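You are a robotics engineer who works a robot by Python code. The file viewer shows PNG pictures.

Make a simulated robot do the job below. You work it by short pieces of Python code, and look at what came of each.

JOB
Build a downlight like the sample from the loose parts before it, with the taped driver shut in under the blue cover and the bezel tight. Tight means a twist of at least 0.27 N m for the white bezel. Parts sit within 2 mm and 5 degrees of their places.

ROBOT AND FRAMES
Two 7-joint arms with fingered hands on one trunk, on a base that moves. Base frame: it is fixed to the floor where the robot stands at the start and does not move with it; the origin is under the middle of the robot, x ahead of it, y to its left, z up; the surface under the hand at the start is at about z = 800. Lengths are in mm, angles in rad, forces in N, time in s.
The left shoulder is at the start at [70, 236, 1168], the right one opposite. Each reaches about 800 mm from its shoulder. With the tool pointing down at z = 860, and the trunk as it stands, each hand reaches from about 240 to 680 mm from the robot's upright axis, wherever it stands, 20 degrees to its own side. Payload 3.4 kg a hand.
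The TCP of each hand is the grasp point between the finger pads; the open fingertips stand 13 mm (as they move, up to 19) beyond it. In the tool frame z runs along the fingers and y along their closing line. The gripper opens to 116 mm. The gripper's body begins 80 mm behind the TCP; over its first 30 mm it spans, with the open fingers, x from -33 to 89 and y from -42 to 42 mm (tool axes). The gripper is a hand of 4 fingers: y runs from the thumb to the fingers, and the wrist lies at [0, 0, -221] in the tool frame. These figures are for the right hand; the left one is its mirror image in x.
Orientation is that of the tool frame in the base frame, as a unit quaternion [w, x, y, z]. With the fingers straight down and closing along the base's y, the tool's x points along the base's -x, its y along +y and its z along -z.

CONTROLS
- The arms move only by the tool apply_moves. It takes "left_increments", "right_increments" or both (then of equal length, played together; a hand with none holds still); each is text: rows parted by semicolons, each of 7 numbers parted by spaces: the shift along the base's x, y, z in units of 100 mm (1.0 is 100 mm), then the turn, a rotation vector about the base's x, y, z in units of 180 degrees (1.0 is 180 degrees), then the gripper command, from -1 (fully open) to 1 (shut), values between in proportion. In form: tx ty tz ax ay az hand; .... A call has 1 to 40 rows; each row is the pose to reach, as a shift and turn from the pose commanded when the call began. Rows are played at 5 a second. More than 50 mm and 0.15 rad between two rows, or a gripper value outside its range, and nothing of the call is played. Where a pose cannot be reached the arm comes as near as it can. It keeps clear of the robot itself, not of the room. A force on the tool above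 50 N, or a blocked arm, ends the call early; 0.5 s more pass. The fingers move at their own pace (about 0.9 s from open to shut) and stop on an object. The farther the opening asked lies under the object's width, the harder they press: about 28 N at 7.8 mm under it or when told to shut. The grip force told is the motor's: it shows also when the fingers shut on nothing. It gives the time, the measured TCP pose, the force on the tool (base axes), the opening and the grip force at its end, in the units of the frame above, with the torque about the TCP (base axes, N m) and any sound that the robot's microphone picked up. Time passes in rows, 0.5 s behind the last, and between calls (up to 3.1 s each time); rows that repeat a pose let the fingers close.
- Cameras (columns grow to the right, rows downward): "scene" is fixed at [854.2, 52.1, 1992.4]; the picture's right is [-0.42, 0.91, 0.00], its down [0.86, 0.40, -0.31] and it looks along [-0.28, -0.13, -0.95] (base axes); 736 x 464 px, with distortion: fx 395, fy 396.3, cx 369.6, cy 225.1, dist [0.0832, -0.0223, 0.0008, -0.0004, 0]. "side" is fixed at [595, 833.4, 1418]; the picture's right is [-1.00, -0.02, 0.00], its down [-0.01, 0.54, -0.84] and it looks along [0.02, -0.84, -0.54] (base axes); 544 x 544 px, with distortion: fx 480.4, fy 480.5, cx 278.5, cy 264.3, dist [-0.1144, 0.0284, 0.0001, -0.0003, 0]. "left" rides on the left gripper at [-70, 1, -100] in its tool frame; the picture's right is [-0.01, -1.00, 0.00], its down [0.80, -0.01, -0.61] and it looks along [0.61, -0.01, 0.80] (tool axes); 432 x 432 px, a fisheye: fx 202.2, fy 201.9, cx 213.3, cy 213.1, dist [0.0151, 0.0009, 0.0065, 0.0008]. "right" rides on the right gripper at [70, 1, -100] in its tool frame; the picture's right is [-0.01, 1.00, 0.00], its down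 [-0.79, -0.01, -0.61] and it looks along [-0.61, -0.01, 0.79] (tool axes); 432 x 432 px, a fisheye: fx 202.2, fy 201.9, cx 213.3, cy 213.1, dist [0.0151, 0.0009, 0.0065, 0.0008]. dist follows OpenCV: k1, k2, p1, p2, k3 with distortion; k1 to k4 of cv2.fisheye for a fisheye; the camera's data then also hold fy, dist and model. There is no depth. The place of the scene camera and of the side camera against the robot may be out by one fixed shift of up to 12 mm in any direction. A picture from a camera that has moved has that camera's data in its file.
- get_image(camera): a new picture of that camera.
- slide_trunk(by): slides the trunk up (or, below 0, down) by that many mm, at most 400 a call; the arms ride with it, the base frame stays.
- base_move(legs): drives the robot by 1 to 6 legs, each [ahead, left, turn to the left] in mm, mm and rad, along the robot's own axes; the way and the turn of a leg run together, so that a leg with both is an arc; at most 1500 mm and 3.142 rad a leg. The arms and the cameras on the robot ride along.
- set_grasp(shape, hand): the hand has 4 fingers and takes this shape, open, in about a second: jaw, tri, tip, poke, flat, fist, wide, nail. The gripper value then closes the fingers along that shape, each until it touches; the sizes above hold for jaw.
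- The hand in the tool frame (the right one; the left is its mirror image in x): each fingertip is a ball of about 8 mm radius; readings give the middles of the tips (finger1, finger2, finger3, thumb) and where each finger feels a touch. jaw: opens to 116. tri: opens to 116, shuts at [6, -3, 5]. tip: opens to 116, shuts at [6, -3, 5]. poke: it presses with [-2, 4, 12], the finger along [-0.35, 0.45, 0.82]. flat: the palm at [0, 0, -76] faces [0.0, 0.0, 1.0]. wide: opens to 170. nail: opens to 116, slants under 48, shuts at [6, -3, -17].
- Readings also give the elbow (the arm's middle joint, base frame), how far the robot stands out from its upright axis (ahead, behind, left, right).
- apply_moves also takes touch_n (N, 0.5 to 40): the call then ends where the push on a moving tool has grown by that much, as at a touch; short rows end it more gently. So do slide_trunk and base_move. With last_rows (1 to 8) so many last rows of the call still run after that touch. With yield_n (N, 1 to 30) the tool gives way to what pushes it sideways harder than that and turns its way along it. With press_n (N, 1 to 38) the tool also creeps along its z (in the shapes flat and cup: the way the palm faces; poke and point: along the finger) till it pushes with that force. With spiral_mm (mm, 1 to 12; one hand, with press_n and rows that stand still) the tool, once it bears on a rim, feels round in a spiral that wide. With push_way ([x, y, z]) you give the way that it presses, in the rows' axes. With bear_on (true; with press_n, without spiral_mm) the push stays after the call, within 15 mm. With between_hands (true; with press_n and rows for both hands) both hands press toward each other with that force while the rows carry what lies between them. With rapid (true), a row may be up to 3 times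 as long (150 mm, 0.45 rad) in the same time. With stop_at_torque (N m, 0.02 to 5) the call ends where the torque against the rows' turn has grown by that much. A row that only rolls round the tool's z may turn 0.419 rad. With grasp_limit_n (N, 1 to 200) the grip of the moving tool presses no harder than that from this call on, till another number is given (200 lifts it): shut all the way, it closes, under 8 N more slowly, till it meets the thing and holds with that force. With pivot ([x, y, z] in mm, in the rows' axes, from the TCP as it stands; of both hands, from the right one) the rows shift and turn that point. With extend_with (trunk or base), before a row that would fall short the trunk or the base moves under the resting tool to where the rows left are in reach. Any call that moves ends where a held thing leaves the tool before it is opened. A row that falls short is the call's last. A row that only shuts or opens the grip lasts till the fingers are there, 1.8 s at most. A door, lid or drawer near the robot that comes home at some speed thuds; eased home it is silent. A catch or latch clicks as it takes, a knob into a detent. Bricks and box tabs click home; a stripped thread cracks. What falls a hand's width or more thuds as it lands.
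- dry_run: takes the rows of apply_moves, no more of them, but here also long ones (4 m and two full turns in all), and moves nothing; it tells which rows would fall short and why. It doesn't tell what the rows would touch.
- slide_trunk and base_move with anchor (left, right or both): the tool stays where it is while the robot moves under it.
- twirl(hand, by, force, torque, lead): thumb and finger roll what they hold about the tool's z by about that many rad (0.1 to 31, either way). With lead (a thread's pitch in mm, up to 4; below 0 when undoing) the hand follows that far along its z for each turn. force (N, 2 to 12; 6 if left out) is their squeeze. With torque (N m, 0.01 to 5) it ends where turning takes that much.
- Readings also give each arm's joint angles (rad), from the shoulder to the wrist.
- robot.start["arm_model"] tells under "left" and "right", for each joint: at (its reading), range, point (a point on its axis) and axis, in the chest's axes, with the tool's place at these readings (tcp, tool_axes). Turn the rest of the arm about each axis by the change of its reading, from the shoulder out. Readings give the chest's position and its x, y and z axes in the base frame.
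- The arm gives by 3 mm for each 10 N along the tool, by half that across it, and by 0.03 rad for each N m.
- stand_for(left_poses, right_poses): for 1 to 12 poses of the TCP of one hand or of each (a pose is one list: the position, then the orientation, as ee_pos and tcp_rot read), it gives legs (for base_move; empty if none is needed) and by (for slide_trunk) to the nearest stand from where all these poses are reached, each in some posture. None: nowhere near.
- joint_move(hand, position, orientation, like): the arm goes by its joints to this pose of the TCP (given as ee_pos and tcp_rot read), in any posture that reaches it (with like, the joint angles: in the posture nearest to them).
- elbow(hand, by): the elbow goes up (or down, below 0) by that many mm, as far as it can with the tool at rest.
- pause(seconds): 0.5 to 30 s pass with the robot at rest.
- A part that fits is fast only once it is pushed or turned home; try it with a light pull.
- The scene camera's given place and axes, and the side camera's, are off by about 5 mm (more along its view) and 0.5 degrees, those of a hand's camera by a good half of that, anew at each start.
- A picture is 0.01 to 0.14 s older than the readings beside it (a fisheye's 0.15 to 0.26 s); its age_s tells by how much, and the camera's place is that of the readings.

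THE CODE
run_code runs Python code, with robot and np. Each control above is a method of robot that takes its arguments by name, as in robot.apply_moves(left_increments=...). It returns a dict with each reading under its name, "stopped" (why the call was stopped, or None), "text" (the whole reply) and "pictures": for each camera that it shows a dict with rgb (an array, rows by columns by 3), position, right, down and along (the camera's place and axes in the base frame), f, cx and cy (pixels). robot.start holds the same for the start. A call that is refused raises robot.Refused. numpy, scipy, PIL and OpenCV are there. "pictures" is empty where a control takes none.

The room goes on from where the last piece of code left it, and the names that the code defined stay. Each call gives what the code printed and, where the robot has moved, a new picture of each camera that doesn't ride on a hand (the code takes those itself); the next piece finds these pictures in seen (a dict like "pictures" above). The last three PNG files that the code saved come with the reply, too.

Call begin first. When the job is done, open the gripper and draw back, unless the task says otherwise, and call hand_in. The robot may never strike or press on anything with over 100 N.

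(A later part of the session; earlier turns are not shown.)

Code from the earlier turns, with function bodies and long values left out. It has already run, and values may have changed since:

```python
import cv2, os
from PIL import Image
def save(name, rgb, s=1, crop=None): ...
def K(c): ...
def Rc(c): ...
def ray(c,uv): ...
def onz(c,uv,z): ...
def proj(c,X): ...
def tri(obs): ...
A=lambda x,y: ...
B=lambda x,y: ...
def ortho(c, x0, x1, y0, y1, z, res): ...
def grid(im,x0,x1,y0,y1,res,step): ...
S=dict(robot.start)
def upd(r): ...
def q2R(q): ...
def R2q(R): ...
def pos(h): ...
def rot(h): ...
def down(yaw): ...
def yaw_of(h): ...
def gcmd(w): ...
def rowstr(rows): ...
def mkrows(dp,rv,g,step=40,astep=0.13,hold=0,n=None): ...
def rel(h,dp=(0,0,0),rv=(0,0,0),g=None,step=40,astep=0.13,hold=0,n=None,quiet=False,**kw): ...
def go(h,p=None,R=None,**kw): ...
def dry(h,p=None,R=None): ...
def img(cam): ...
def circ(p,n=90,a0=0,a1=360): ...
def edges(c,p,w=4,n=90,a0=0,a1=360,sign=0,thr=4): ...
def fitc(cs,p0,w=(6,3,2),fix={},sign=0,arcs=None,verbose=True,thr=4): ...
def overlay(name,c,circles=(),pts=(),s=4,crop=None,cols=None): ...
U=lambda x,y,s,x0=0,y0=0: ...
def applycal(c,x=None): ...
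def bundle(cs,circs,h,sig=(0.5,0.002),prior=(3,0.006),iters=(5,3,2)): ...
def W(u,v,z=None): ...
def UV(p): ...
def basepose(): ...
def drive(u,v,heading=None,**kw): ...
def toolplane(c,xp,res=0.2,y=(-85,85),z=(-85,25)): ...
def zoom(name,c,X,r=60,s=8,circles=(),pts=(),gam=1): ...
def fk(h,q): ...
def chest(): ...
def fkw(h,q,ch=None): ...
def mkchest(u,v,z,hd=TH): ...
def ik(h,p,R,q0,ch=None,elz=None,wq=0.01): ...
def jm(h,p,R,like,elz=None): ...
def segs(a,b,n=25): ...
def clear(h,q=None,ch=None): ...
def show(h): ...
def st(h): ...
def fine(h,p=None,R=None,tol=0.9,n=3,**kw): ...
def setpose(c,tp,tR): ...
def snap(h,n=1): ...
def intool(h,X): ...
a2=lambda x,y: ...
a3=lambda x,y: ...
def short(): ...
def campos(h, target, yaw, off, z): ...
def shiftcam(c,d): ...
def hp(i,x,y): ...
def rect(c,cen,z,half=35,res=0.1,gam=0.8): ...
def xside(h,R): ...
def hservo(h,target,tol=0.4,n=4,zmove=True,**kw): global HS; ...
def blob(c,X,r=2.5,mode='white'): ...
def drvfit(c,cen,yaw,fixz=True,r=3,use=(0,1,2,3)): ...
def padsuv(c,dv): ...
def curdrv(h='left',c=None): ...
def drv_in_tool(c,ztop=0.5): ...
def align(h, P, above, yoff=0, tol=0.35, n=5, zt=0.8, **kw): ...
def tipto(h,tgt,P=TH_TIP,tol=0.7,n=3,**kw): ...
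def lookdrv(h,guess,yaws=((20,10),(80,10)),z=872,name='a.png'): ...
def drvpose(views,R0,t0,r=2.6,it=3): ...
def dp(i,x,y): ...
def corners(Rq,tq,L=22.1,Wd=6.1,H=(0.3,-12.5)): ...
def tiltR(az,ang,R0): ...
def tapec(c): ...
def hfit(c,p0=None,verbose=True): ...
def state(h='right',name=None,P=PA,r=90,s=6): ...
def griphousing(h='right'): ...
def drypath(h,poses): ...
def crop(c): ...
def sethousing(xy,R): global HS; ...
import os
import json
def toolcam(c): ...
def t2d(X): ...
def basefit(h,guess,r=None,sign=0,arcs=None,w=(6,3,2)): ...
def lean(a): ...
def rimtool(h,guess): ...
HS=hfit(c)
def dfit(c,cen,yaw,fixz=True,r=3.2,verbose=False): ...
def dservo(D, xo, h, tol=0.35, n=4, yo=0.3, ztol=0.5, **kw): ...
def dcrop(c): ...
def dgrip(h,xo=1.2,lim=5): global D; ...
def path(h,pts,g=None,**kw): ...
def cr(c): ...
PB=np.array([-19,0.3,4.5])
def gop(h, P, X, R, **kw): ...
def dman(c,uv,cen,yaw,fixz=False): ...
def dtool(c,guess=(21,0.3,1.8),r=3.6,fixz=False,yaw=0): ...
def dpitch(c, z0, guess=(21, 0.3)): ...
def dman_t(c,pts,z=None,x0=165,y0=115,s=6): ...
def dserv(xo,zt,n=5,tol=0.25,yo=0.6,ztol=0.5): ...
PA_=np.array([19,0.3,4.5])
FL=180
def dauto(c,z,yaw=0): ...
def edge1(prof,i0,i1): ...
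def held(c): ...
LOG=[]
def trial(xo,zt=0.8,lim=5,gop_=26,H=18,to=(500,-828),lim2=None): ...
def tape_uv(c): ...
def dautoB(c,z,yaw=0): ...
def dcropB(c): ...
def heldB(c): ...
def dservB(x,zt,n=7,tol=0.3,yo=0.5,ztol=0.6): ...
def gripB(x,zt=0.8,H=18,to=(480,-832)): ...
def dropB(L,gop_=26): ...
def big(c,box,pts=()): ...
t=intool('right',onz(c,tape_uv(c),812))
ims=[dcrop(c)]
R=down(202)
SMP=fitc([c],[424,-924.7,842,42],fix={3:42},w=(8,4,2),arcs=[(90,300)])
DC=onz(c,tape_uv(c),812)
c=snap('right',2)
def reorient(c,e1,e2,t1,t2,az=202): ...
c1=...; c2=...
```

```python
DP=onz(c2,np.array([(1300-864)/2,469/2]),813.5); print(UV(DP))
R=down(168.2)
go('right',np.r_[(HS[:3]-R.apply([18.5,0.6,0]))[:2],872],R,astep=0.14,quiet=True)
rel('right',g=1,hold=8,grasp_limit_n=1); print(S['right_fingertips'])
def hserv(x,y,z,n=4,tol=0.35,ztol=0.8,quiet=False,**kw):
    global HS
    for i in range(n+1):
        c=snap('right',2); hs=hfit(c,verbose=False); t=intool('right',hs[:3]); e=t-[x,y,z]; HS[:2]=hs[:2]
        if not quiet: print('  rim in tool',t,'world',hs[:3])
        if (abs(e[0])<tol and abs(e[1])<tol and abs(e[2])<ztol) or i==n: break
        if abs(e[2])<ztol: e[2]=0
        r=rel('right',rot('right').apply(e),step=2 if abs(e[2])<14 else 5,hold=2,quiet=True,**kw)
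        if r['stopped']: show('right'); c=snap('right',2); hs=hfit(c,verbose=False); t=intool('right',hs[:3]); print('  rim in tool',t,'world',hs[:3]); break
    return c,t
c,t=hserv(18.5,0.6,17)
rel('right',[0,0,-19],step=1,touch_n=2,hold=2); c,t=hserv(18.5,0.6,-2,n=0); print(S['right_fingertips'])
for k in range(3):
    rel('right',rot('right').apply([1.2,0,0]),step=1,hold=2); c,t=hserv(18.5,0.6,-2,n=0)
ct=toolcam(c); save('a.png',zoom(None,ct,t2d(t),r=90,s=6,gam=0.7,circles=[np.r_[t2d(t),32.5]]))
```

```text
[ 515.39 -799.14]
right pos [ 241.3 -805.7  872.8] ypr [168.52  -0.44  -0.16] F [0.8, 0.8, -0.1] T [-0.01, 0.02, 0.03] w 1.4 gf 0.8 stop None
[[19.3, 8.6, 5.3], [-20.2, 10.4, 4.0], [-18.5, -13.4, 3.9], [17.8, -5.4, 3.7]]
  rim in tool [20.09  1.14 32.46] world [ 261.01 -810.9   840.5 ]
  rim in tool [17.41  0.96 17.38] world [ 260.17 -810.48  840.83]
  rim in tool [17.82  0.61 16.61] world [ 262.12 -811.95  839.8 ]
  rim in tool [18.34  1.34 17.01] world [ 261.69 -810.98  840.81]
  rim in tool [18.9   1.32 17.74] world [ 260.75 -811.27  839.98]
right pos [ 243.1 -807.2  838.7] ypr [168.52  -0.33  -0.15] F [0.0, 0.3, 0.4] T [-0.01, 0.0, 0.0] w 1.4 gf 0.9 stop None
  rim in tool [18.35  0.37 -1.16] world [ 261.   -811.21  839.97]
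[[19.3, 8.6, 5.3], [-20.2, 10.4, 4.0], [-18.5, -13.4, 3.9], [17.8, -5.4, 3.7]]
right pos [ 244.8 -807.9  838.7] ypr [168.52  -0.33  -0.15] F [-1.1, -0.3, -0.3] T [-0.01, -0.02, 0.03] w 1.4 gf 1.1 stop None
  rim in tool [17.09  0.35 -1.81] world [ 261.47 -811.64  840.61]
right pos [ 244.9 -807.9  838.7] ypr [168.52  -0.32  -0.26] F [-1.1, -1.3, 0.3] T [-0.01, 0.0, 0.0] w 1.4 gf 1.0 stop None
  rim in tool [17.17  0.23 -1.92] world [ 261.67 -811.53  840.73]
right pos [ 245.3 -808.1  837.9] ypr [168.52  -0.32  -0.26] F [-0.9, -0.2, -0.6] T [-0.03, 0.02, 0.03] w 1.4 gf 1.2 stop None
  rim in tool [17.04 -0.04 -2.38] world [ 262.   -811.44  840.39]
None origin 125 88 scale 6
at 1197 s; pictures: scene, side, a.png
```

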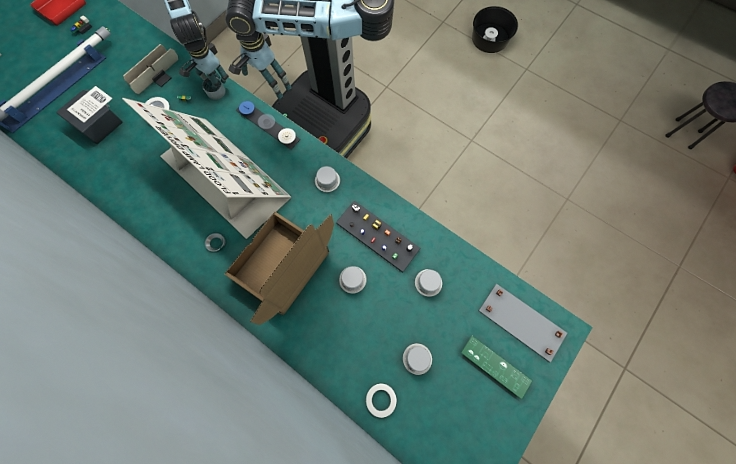

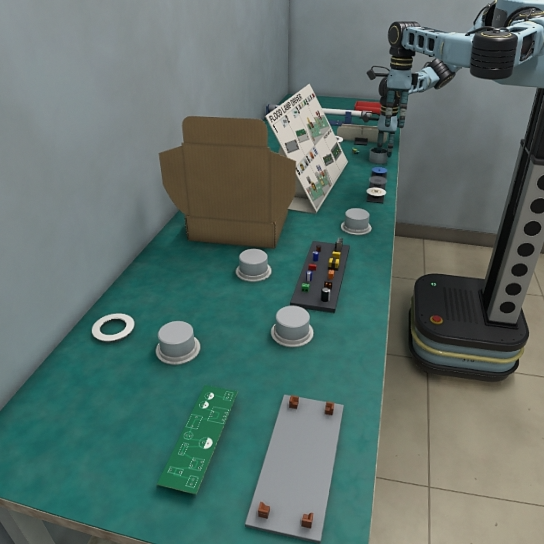

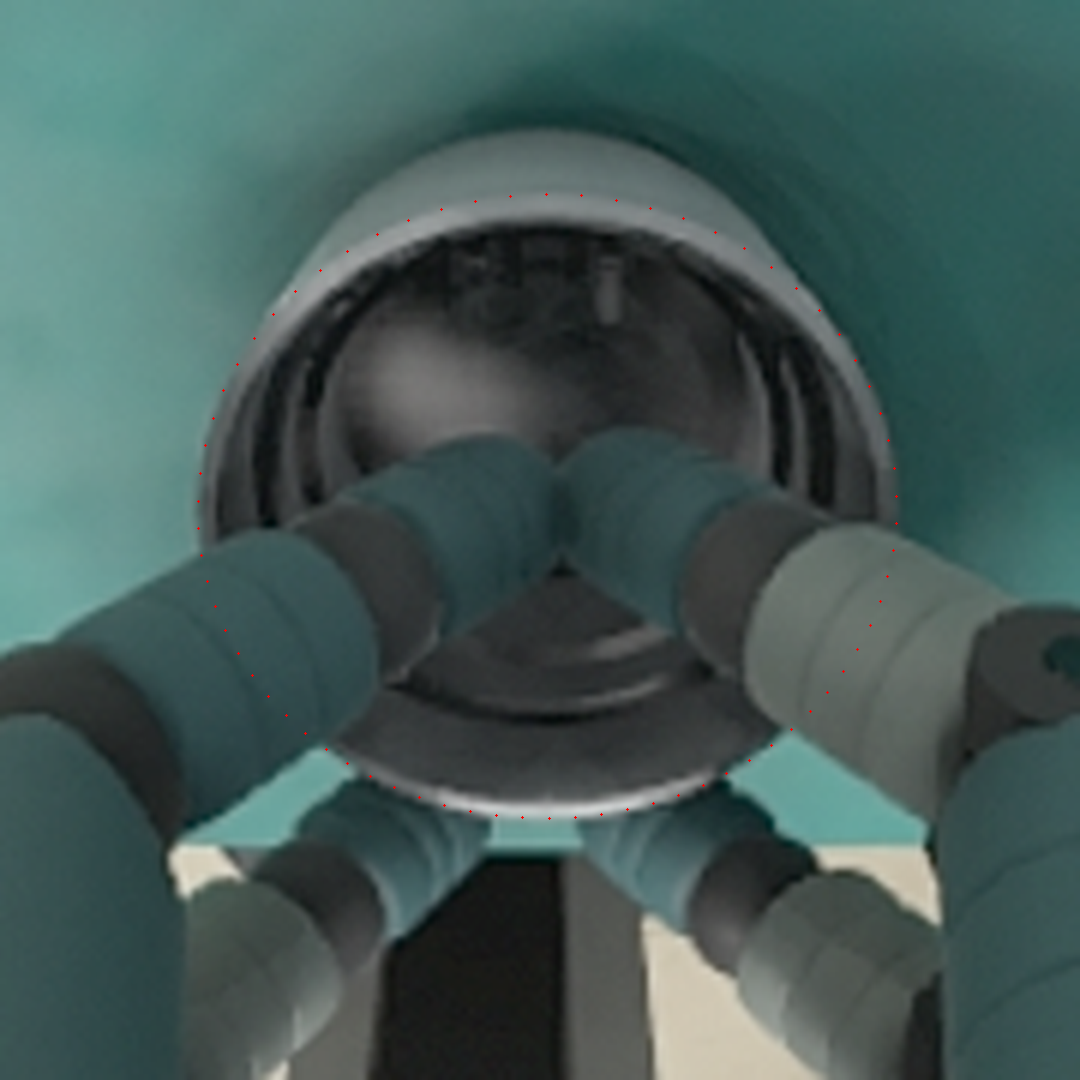

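```python
rel('right',rot('right').apply([-1.0,0,-4]),g=gcmd(14),step=2,hold=4); print(S['right_fingertips']); c,t=hserv(17.3,0.6,2,n=2,touch_n=2)
rel('right',[0,0,-9],step=0.5,touch_n=1.5,hold=1); c,t=hserv(17.3,0.6,-3,n=0); print(S.get('right_touch'),S['right_fingertips'])
rel('right',[0,0,1.0],hold=2); c,t=hserv(17.3,0.6,-3,n=0)
for w in(20,26):
    rel('right',g=gcmd(w),hold=3); print(S.get('right_touch'),S['right_fingertips']); c,t=hserv(17.3,0.6,-3,n=0)
    if abs(S['right_wrist_force'][2])>12: break
rel('right',[0,0,25],step=5,hold=2); c,t=hserv(17.3,0.6,20,n=0)
```

```text
right pos [ 244.6 -808.2  841.4] ypr [168.52  -0.32  -0.26] F [0.1, 0.3, -0.5] T [0.01, -0.03, -0.02] w 14.4 gf 0.0 stop None
[[19.3, 14.8, 5.2], [-19.3, 15.4, 5.4], [-18.5, -14.5, 3.4], [17.7, -14.9, 5.2]]
  rim in tool [17.78 -0.18  2.  ] world [ 262.07 -811.57  839.51]
  rim in tool [17.86 -0.14  1.96] world [ 262.24 -811.33  839.15]
  rim in tool [16.82  1.06  1.92] world [ 263.28 -812.2   840.49]
right pos [ 246.1 -807.   834.9] ypr [168.52  -0.34  -0.03] F [0.9, -0.7, 0.8] T [0.02, -0.03, 0.0] w 13.1 gf 0.0 stop stopped in row 15 (right hand): the force on the tool changed by as much as was asked; the commanded pose now lies on the row's line, as far along as the tool got
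  rim in tool [17.8   0.44 -3.68] world [ 263.43 -810.98  838.69]
[None, None, None, [18.1, -29.7, -3.1]] [[19.3, 14.8, 5.2], [-19.3, 15.4, 5.4], [-18.5, -14.5, 3.4], [17.7, -14.9, 5.2]]
right pos [ 245.9 -806.   836.9] ypr [168.52  -0.33  -0.15] F [-0.2, -0.9, 0.3] T [0.0, 0.01, 0.0] w 14.1 gf 0.0 stop None
  rim in tool [17.5   0.45 -2.64] world [ 262.95 -809.91  839.65]
right pos [ 245.8 -806.   837.4] ypr [168.52  -0.33  -0.15] F [0.7, -0.2, 3.3] T [-0.02, -0.04, 0.0] w 21.2 gf 0.0 stop None
[[18.2, 28.8, -1.8], None, None, [18.4, -30.6, -2.2]] [[19.6, 16.9, 3.5], [-18.7, 17.9, 4.9], [-18.6, -17.9, 3.3], [18.3, -18.3, 3.4]]
  rim in tool [17.15 -0.44 -1.71] world [ 262.69 -808.98  839.21]
right pos [ 246.9 -806.   840. ] ypr [168.52  -0.57  -0.06] F [-0.4, 0.8, 7.6] T [0.0, -0.09, 0.02] w 25.5 gf 0.1 stop None
[[19.6, 29.8, 0.4], None, None, [18.5, -29.3, -0.1]] [[19.0, 19.7, 3.5], [-19.2, 21.6, 5.4], [-19.3, -21.4, 4.0], [19.7, -19.7, 3.9]]
  rim in tool [17.18 -0.22  0.02] world [ 263.78 -809.21  840.15]
right pos [ 246.3 -805.8  862.6] ypr [168.52  -0.33  -0.15] F [0.2, -0.6, -0.9] T [0.02, 0.01, -0.02] w 25.9 gf 0.0 stop None
  rim in tool [19.94  2.25 23.43] world [ 265.52 -812.04  839.3 ]
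at 1210 s; pictures: scene, side
```

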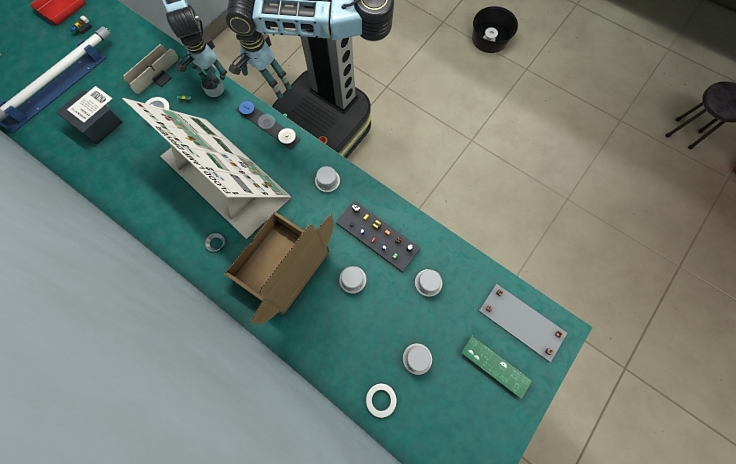

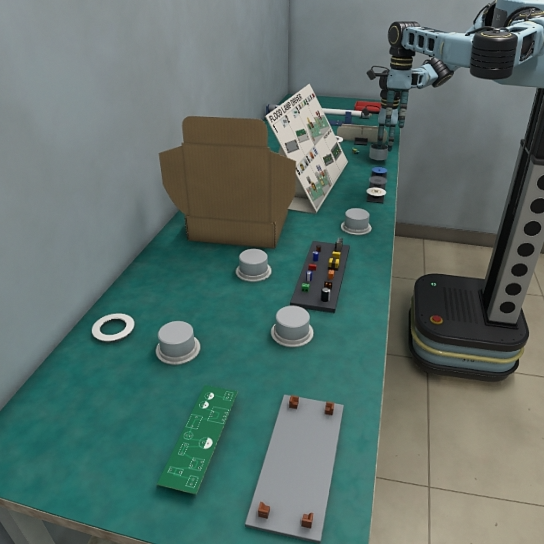

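```python
def fetch(DP,yaw,to=(500,-828)):
    R=down(yaw)
    go('right',np.r_[(DP-R.apply([17.3,0.5,0]))[:2],868],R,astep=0.14,g=gcmd(26),quiet=True)
    go('right',np.r_[(DP-R.apply([17.3,0.5,0]))[:2],830],R,step=8,hold=2,touch_n=2,quiet=True)
    c=snap('right'); t=intool('right',onz(c,tape_uv(c),813.7)); print(t); ims=[dcrop(c)]
    rel('right',np.r_[rot('right').apply([t[0]-17.5,t[1]-0.5,0])[:2],-12],step=4,touch_n=2,quiet=True)
    rel('right',[0,0,-7],step=0.7,touch_n=1.5,quiet=True); rel('right',[0,0,0.8],quiet=True)
    rel('right',g=1,hold=5,grasp_limit_n=4); print(S.get('right_touch')); ims.append(dcrop(snap('right')))
    rel('right',[0,0,5],step=2.5,quiet=True)
    gop('right',PA_,W(*to,816),down(168.2),step=6); 
    rel('right',[0,0,-9],step=0.8,touch_n=1.5,quiet=True); rel('right',g=gcmd(24),hold=3,quiet=True); rel('right',[0,0,3],hold=1,quiet=True)
    ims.append(dcrop(snap('right'))); return np.hstack(ims)
save('a.png',fetch(DP,112))
def fitres(c,z):
    ct=toolcam(c); X=onz(ct,tape_uv(c),-z+0.4); X[0]+=1.0; X[2]=-z
    x=dfit(ct,X,FL,fixz=False,r=3.3); return abs(-x[2]-z)
def gripA(xo=-1.8,zt=0.9,lim=1,H=20,to=(500,-828)):
    c=snap('right')
    if fitres(c,pos('right')[2]-813.4)>4: raise Exception('driver not seen solder side up')
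    c0,t0=dserv(xo,zt,n=7,tol=0.35,ztol=0.6)
    rel('right',g=1,hold=8,grasp_limit_n=lim,quiet=True); zp=pos('right')[2]; print('  tips',S['right_fingertips'],S['right_grasp_force'])
    rel('right',[0,0,H],step=3,quiet=True)
    go('right',np.r_[W(*to)-down(168.2).apply([19,0,0])[:2],zp+H],down(168.2),step=4,astep=0.1,hold=2,quiet=True); c1=snap('right',3); h0,h1=held(c0),held(c1)
    print('  picture before',h0,'held',h1,'tips',S['right_fingertips']); return dict(t0=t0,h0=h0,h1=h1,c0=c0,c1=c1,lim=lim)
def dropA(L,gop_=22):
    rel('right',g=gcmd(gop_),hold=4,quiet=True)
    c2=snap('right',3); t2=dauto(c2,pos('right')[2]-813.4); print(' LANDED',t2,'y predicted %.2f'%(0.46+(L['h1'][3]-216.93)/1.8))
    L.update(t2=t2,c2=c2); LOG.append(L)
    return np.hstack([dcrop(L[k])[::2,::2] for k in('c0','c1','c2')])
rows=[]
for i in range(2): rows.append(dropA(gripA()))
save('b.png',np.hstack(rows))
```

```text
[11.74 -1.07 13.38]
right pos [ 333.1 -869.6  826.8] ypr [112.27   0.26  -0.38] F [-0.1, 0.1, 2.5] T [0.01, 0.03, -0.03] w 5.1 gf 4.3 stop stopped in row 6 (right hand): the held thing left the tool; the commanded pose is now the measured one
[None, [-15.3, 2.6, 8.9], [-17.3, -10.7, 4.5], None]
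right pos [ 294.7 -909.8  821. ] ypr [168.18   0.22   0.14] F [-0.3, 0.4, -0.7] T [-0.01, -0.01, 0.0] w 4.8 gf 3.6 stop None
driver [-37.06 -25.17   8.18 181.34] res [ 5.08 -1.65 -4.86  0.96 -0.44  2.86  0.26 -2.04]
Traceback (most recent call last):
  File "code140", line 31, in <module>
    for i in range(2): rows.append(dropA(gripA()))
                                         ~~~~~^^
  File "code140", line 19, in gripA
    if fitres(c,pos('right')[2]-813.4)>4: raise Exception('driver not seen solder side up')
                                          ^^^^^^^^^^^^^^^^^^^^^^^^^^^^^^^^^^^^^^^^^^^^^^^^^
Exception: driver not seen solder side up
at 1229 s; pictures: scene, side, a.png
```

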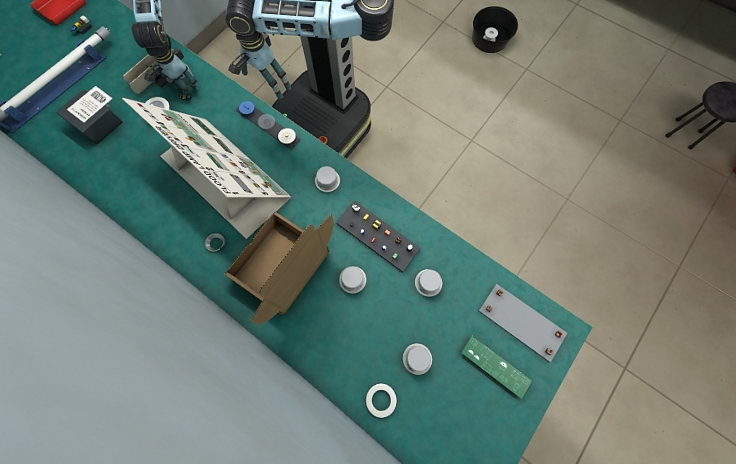

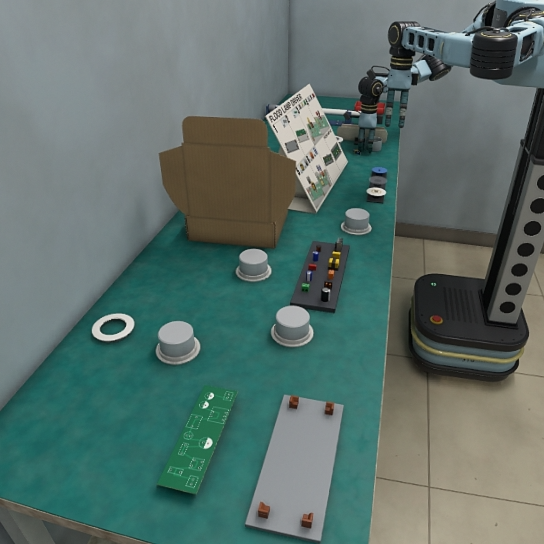

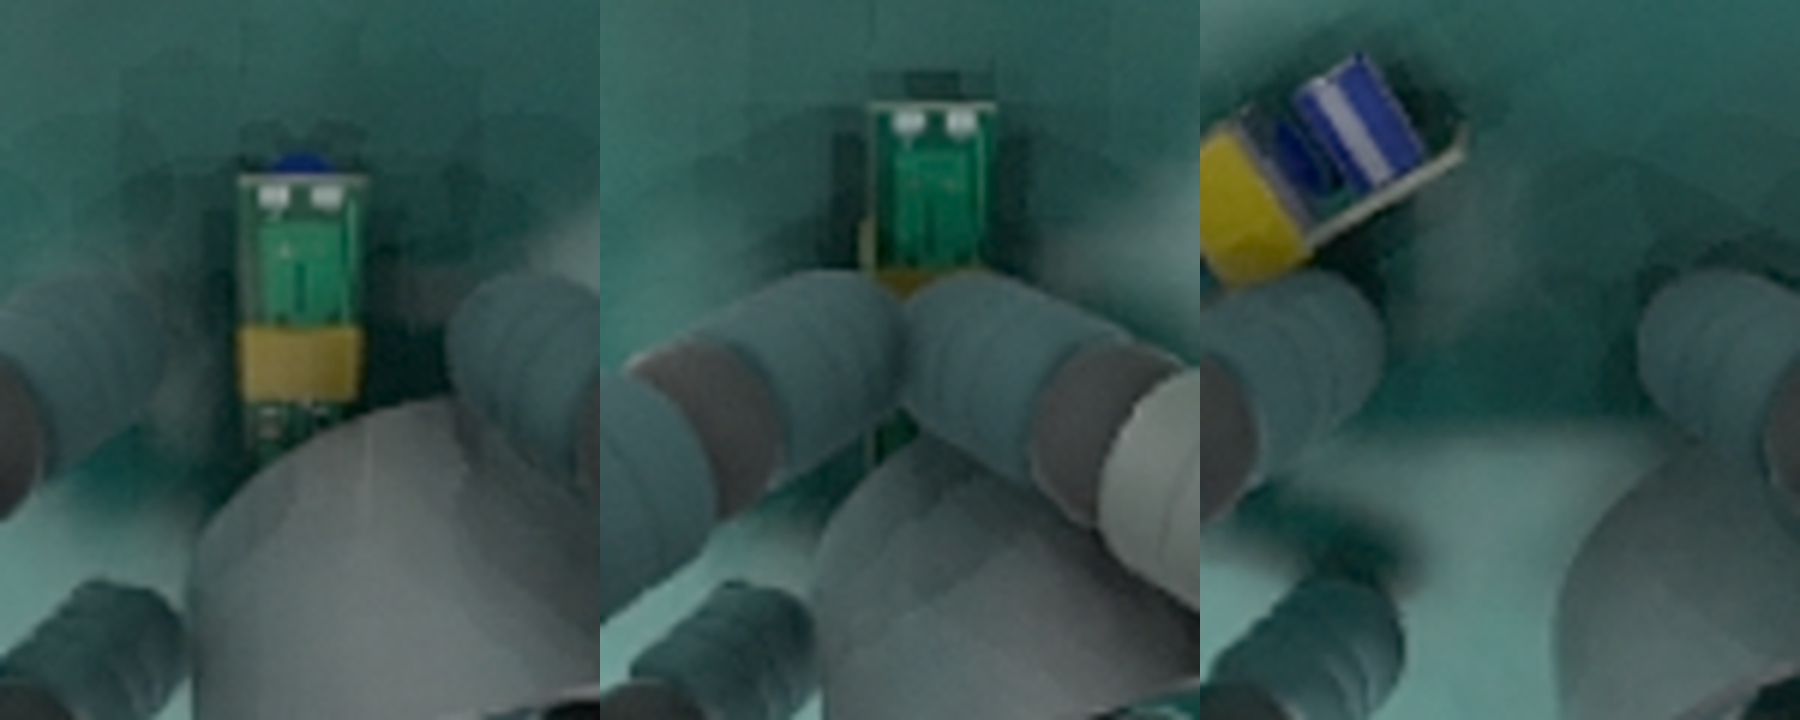

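```python
print(S['text']); c=snap('right',2); cl=snap('left',2)
save('a.png',np.hstack([overlay(None,c,s=2),overlay(None,cl,s=2)]))
sm=np.mean([img('side')['rgb'] for i in range(3)],0).astype(np.uint8); sc_=np.mean([img('scene')['rgb'] for i in range(3)],0).astype(np.uint8)
save('b.png',np.hstack([cv2.resize(sm[90:190,315:415],None,fx=8,fy=8,interpolation=cv2.INTER_CUBIC),cv2.resize(sc_[30:130,130:230],None,fx=8,fy=8,interpolation=cv2.INTER_CUBIC)]))
fs=sorted(os.listdir('pics'),key=lambda f:int(f.split('_')[0])); print(fs[-50:])
```

```text
clock: 1229.2
left_ee_pos: [284.8, -531.7, 1039.9]
left_tcp_rot: [0.0, 0.104, 0.995, -0.001]
left_wrist_force: [-0.9, 1.7, -0.7]
left_wrist_torque: [-0.01, -0.02, -0.02]
left_gripper_width: 115.2
left_grasp_force: 0.0
left_shape: jaw
left_fingertips: [[-18.7, 66.7, 4.3], [19.6, 65.6, 5.1], [18.3, -66.2, 5.3], [-18.7, -66.4, 4.5]]
left_joint angles: [1.344, 1.164, -1.393, 2.162, -1.663, 1.59, -0.59]
left_elbow: [143.4, -261.8, 1257.8]
right_ee_pos: [298.9, -908.4, 817.8]
right_tcp_rot: [0.0, 0.995, -0.104, -0.002]
right_wrist_force: [0.4, -0.3, 0.0]
right_wrist_torque: [-0.04, 0.04, 0.0]
right_gripper_width: 23.5
right_grasp_force: 0.0
right_shape: jaw
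right_fingertips: [[19.1, 19.6, 5.0], [-19.4, 22.0, 5.4], [-18.9, -20.5, 4.5], [19.7, -20.3, 4.6]]
right_touch: [-, [-16.5, 15.0, 5.4], -, -]
right_joint angles: [0.728, 0.412, -1.091, 1.326, -2.314, 1.447, -0.794]
right_elbow: [32.5, -1052.2, 1097.3]
right joints allow a turn about the tool's z of: [4.014, -2.269]
trunk travel left (down, up): [-790.0, 150.0]
robot x, y, heading: [-152.2, -686.3, -0.2]
stands out: [580.0, 263.0, 543.0, 399.0]
chest position: [-146.3, -686.0, 1284.2]
chest axes: [[0.9795, -0.2015, -0.0026], [0.2015, 0.9795, -0.0005], [0.0026, 0.0, 1.0]]
['1418_right.json', '1418_right.png', '1420_right.json', '1420_right.png', '1421_right.json', '1421_right.png', '1423_right.json', '1423_right.png', '1424_right.json', '1424_right.png', '1426_right.png', '1426_right.json', '1427_right.png', '1427_right.json', '1428_scene.json', '1428_side.png', '1428_scene.png', '1428_side.json', '1431_right.png', '1431_right.json', '1436_right.png', '1436_right.json', '1442_right.json', '1442_right.png', '1443_right.png', '1443_right.json', '1444_side.json', '1444_scene.png', '1444_side.png', '1444_scene.json', '1445_right.json', '1445_right.png', '1446_right.json', '1446_right.png', '1447_left.json', '1447_left.png', '1448_left.png', '1448_left.json', '1449_side.json', '1449_side.png', '1450_side.json', '1450_side.png', '1451_side.png', '1451_side.json', '1452_scene.png', '1452_scene.json', '1453_scene.png', '1453_scene.json', '1454_scene.json', '1454_scene.png']
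at 1229 s; pictures: a.png, b.png
```

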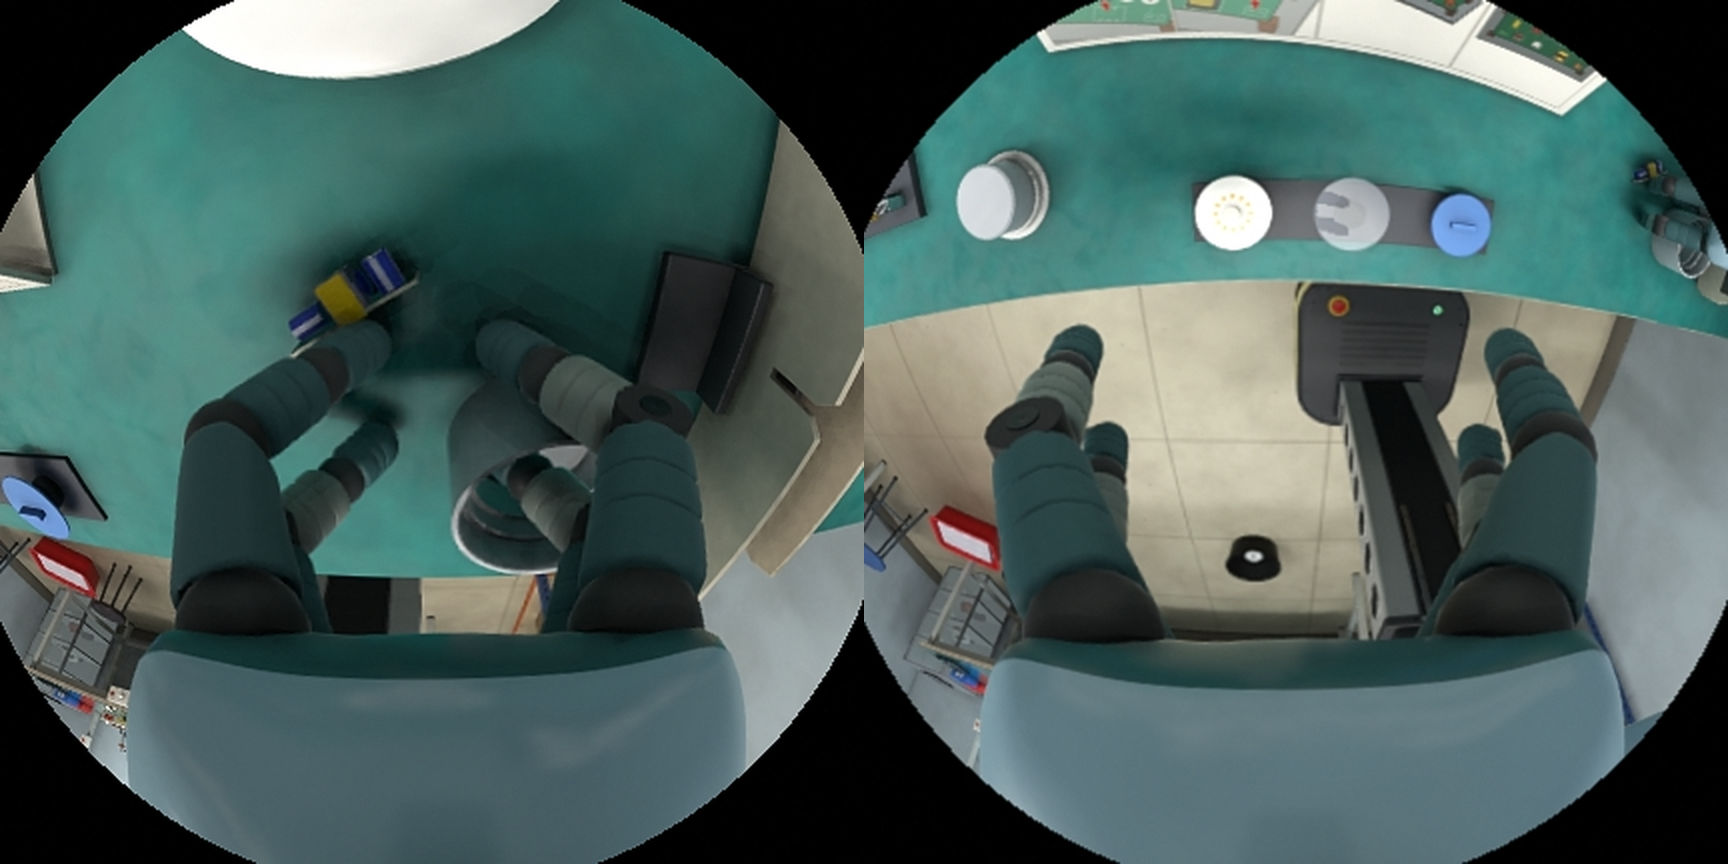

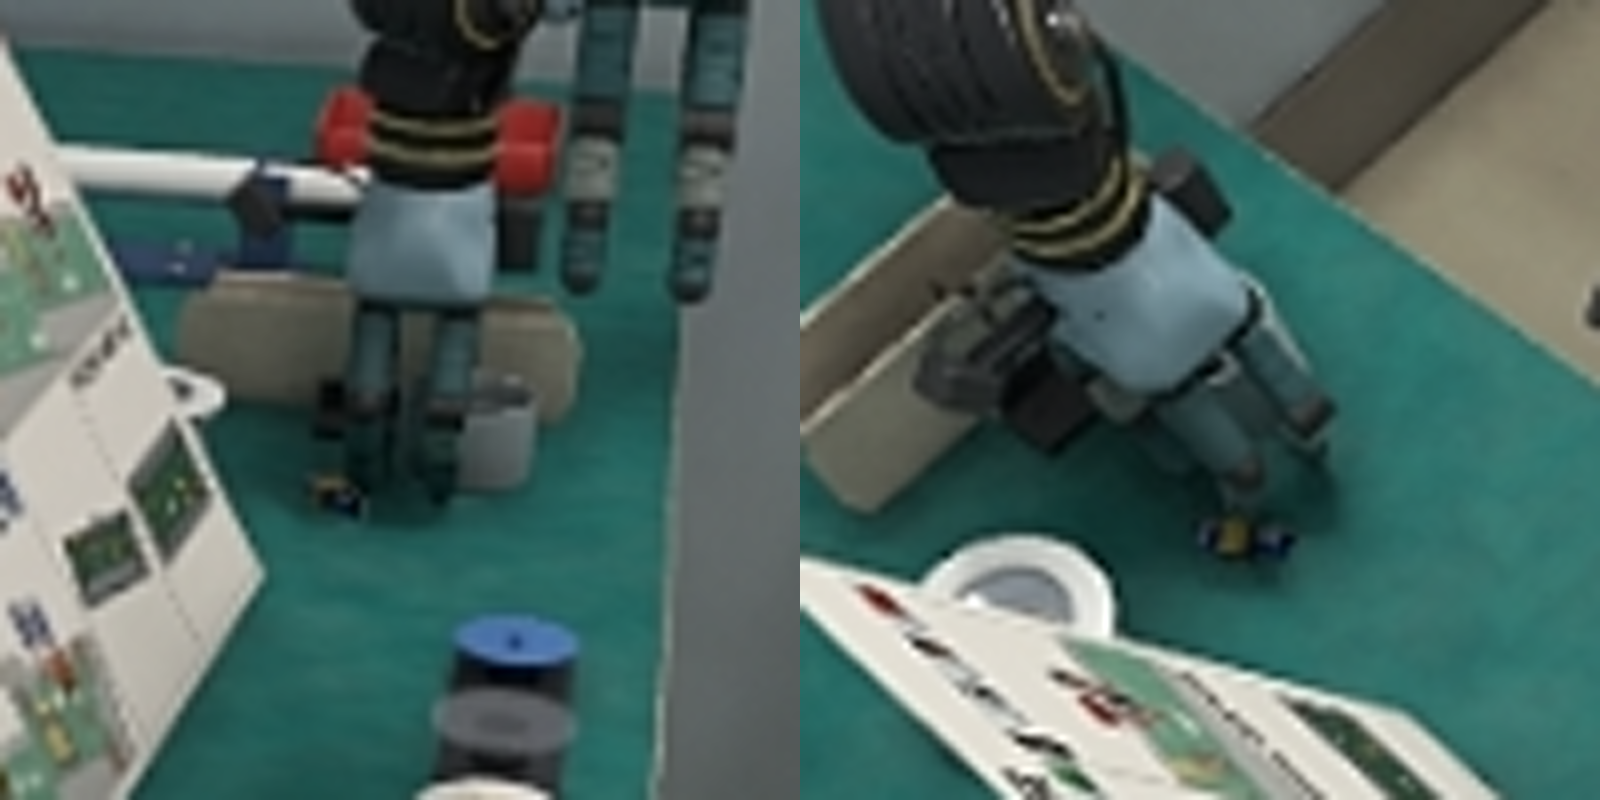

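```python
ims=[np.array(Image.open('pics/%d_right.png'%i).convert('RGB')) for i in(1424,1427,1431,1436)]
for i in(1424,1427,1431,1436,1442): print(i,json.load(open('pics/%d_right.json'%i))['position'])
save('a.png',np.vstack([np.hstack([cv2.resize(a,None,fx=2,fy=2,interpolation=cv2.INTER_CUBIC) for a in ims[k:k+2]]) for k in(0,2)]))
```

```text
1424 [314.1, -820.3, 940.4]
1427 [313.9, -820.3, 962.0]
1431 [357.9, -938.1, 927.9]
1436 [359.8, -933.6, 927.0]
1442 [365.2, -923.6, 917.3]
at 1229 s; pictures: a.png
```

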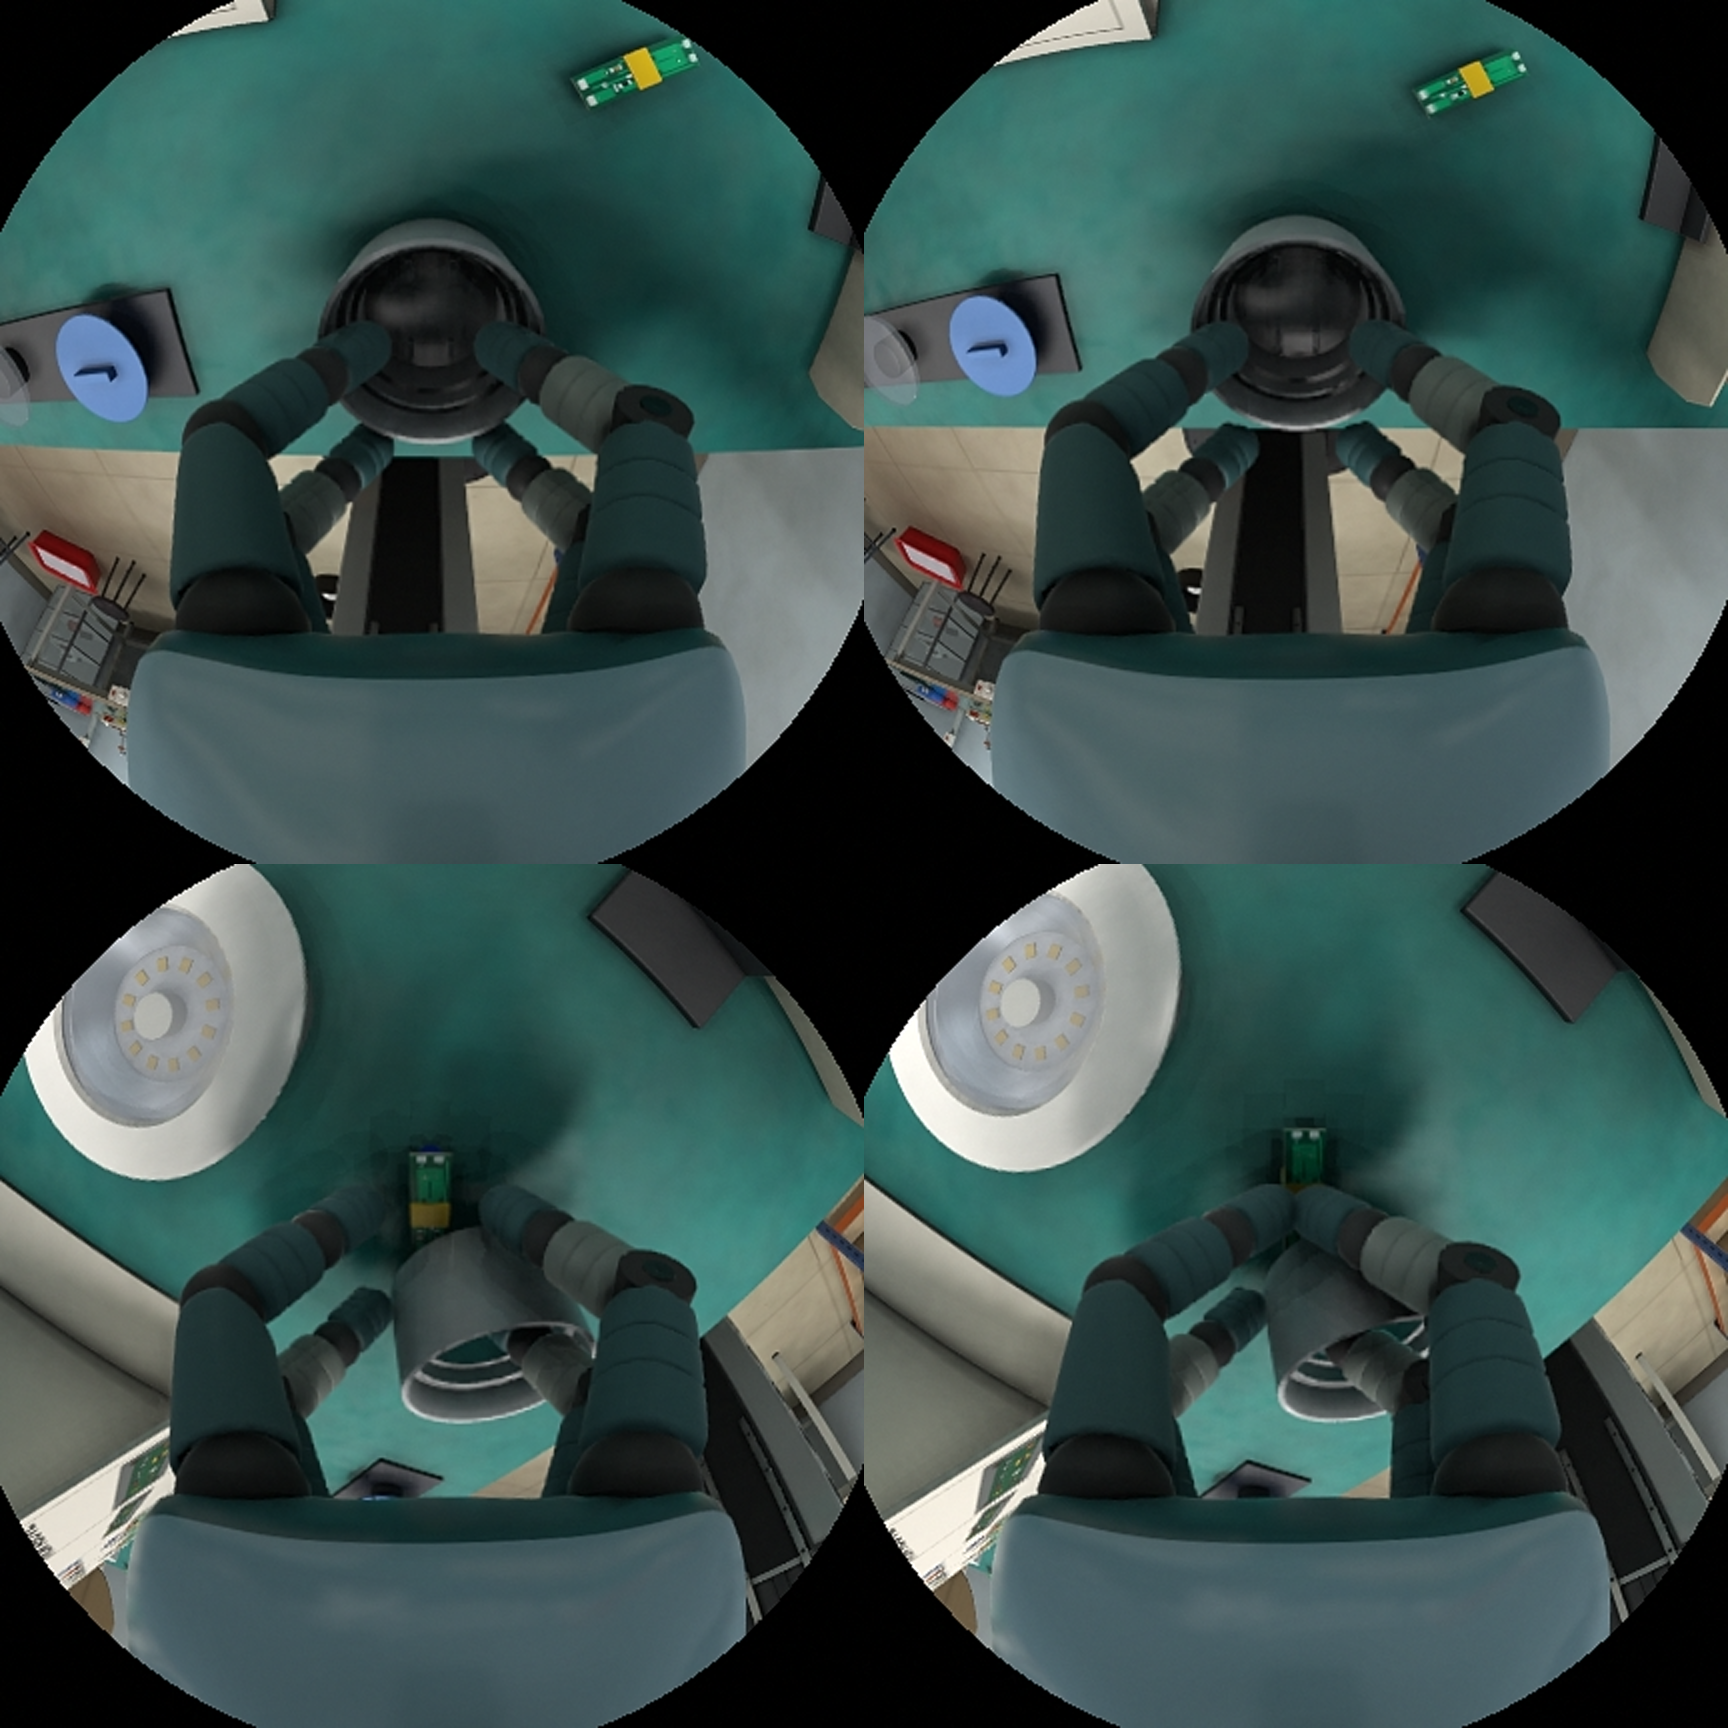

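```python
rel('right',rot('right').apply([-1.2,3,-2]),step=2,quiet=True)
rel('right',[0,0,55],step=5,hold=1)
go('right',W(440,-850,890),down(168.2),step=15,hold=2)
c=snap('right',2); g=np.r_[W(455,-865),839.8,32.5]
save('a.png',overlay(None,c,s=3,circles=[g,SMP],pts=[W(400.35,-931.8,855),W(597.8,-930,855)]))
s0=np.array(Image.open('pics/1428_scene.png').convert('RGB')); s1=img('scene')['rgb']
save('b.png',np.hstack([cv2.resize(s[20:140,100:240],None,fx=7,fy=7,interpolation=cv2.INTER_CUBIC) for s in(s0,s1)]))
```

```text
right pos [ 293.2 -911.8  876. ] ypr [168.18   0.23   0.02] F [0.8, -0.2, 0.0] T [0.0, -0.01, -0.02] w 23.7 gf 0.1 stop None
right pos [ 251.6 -921.5  889.9] ypr [168.07   0.1    0.13] F [0.3, -0.9, -0.8] T [0.03, 0.03, 0.01] w 23.7 gf 0.1 stop None
at 1234 s; pictures: scene, side, a.png, b.png
```

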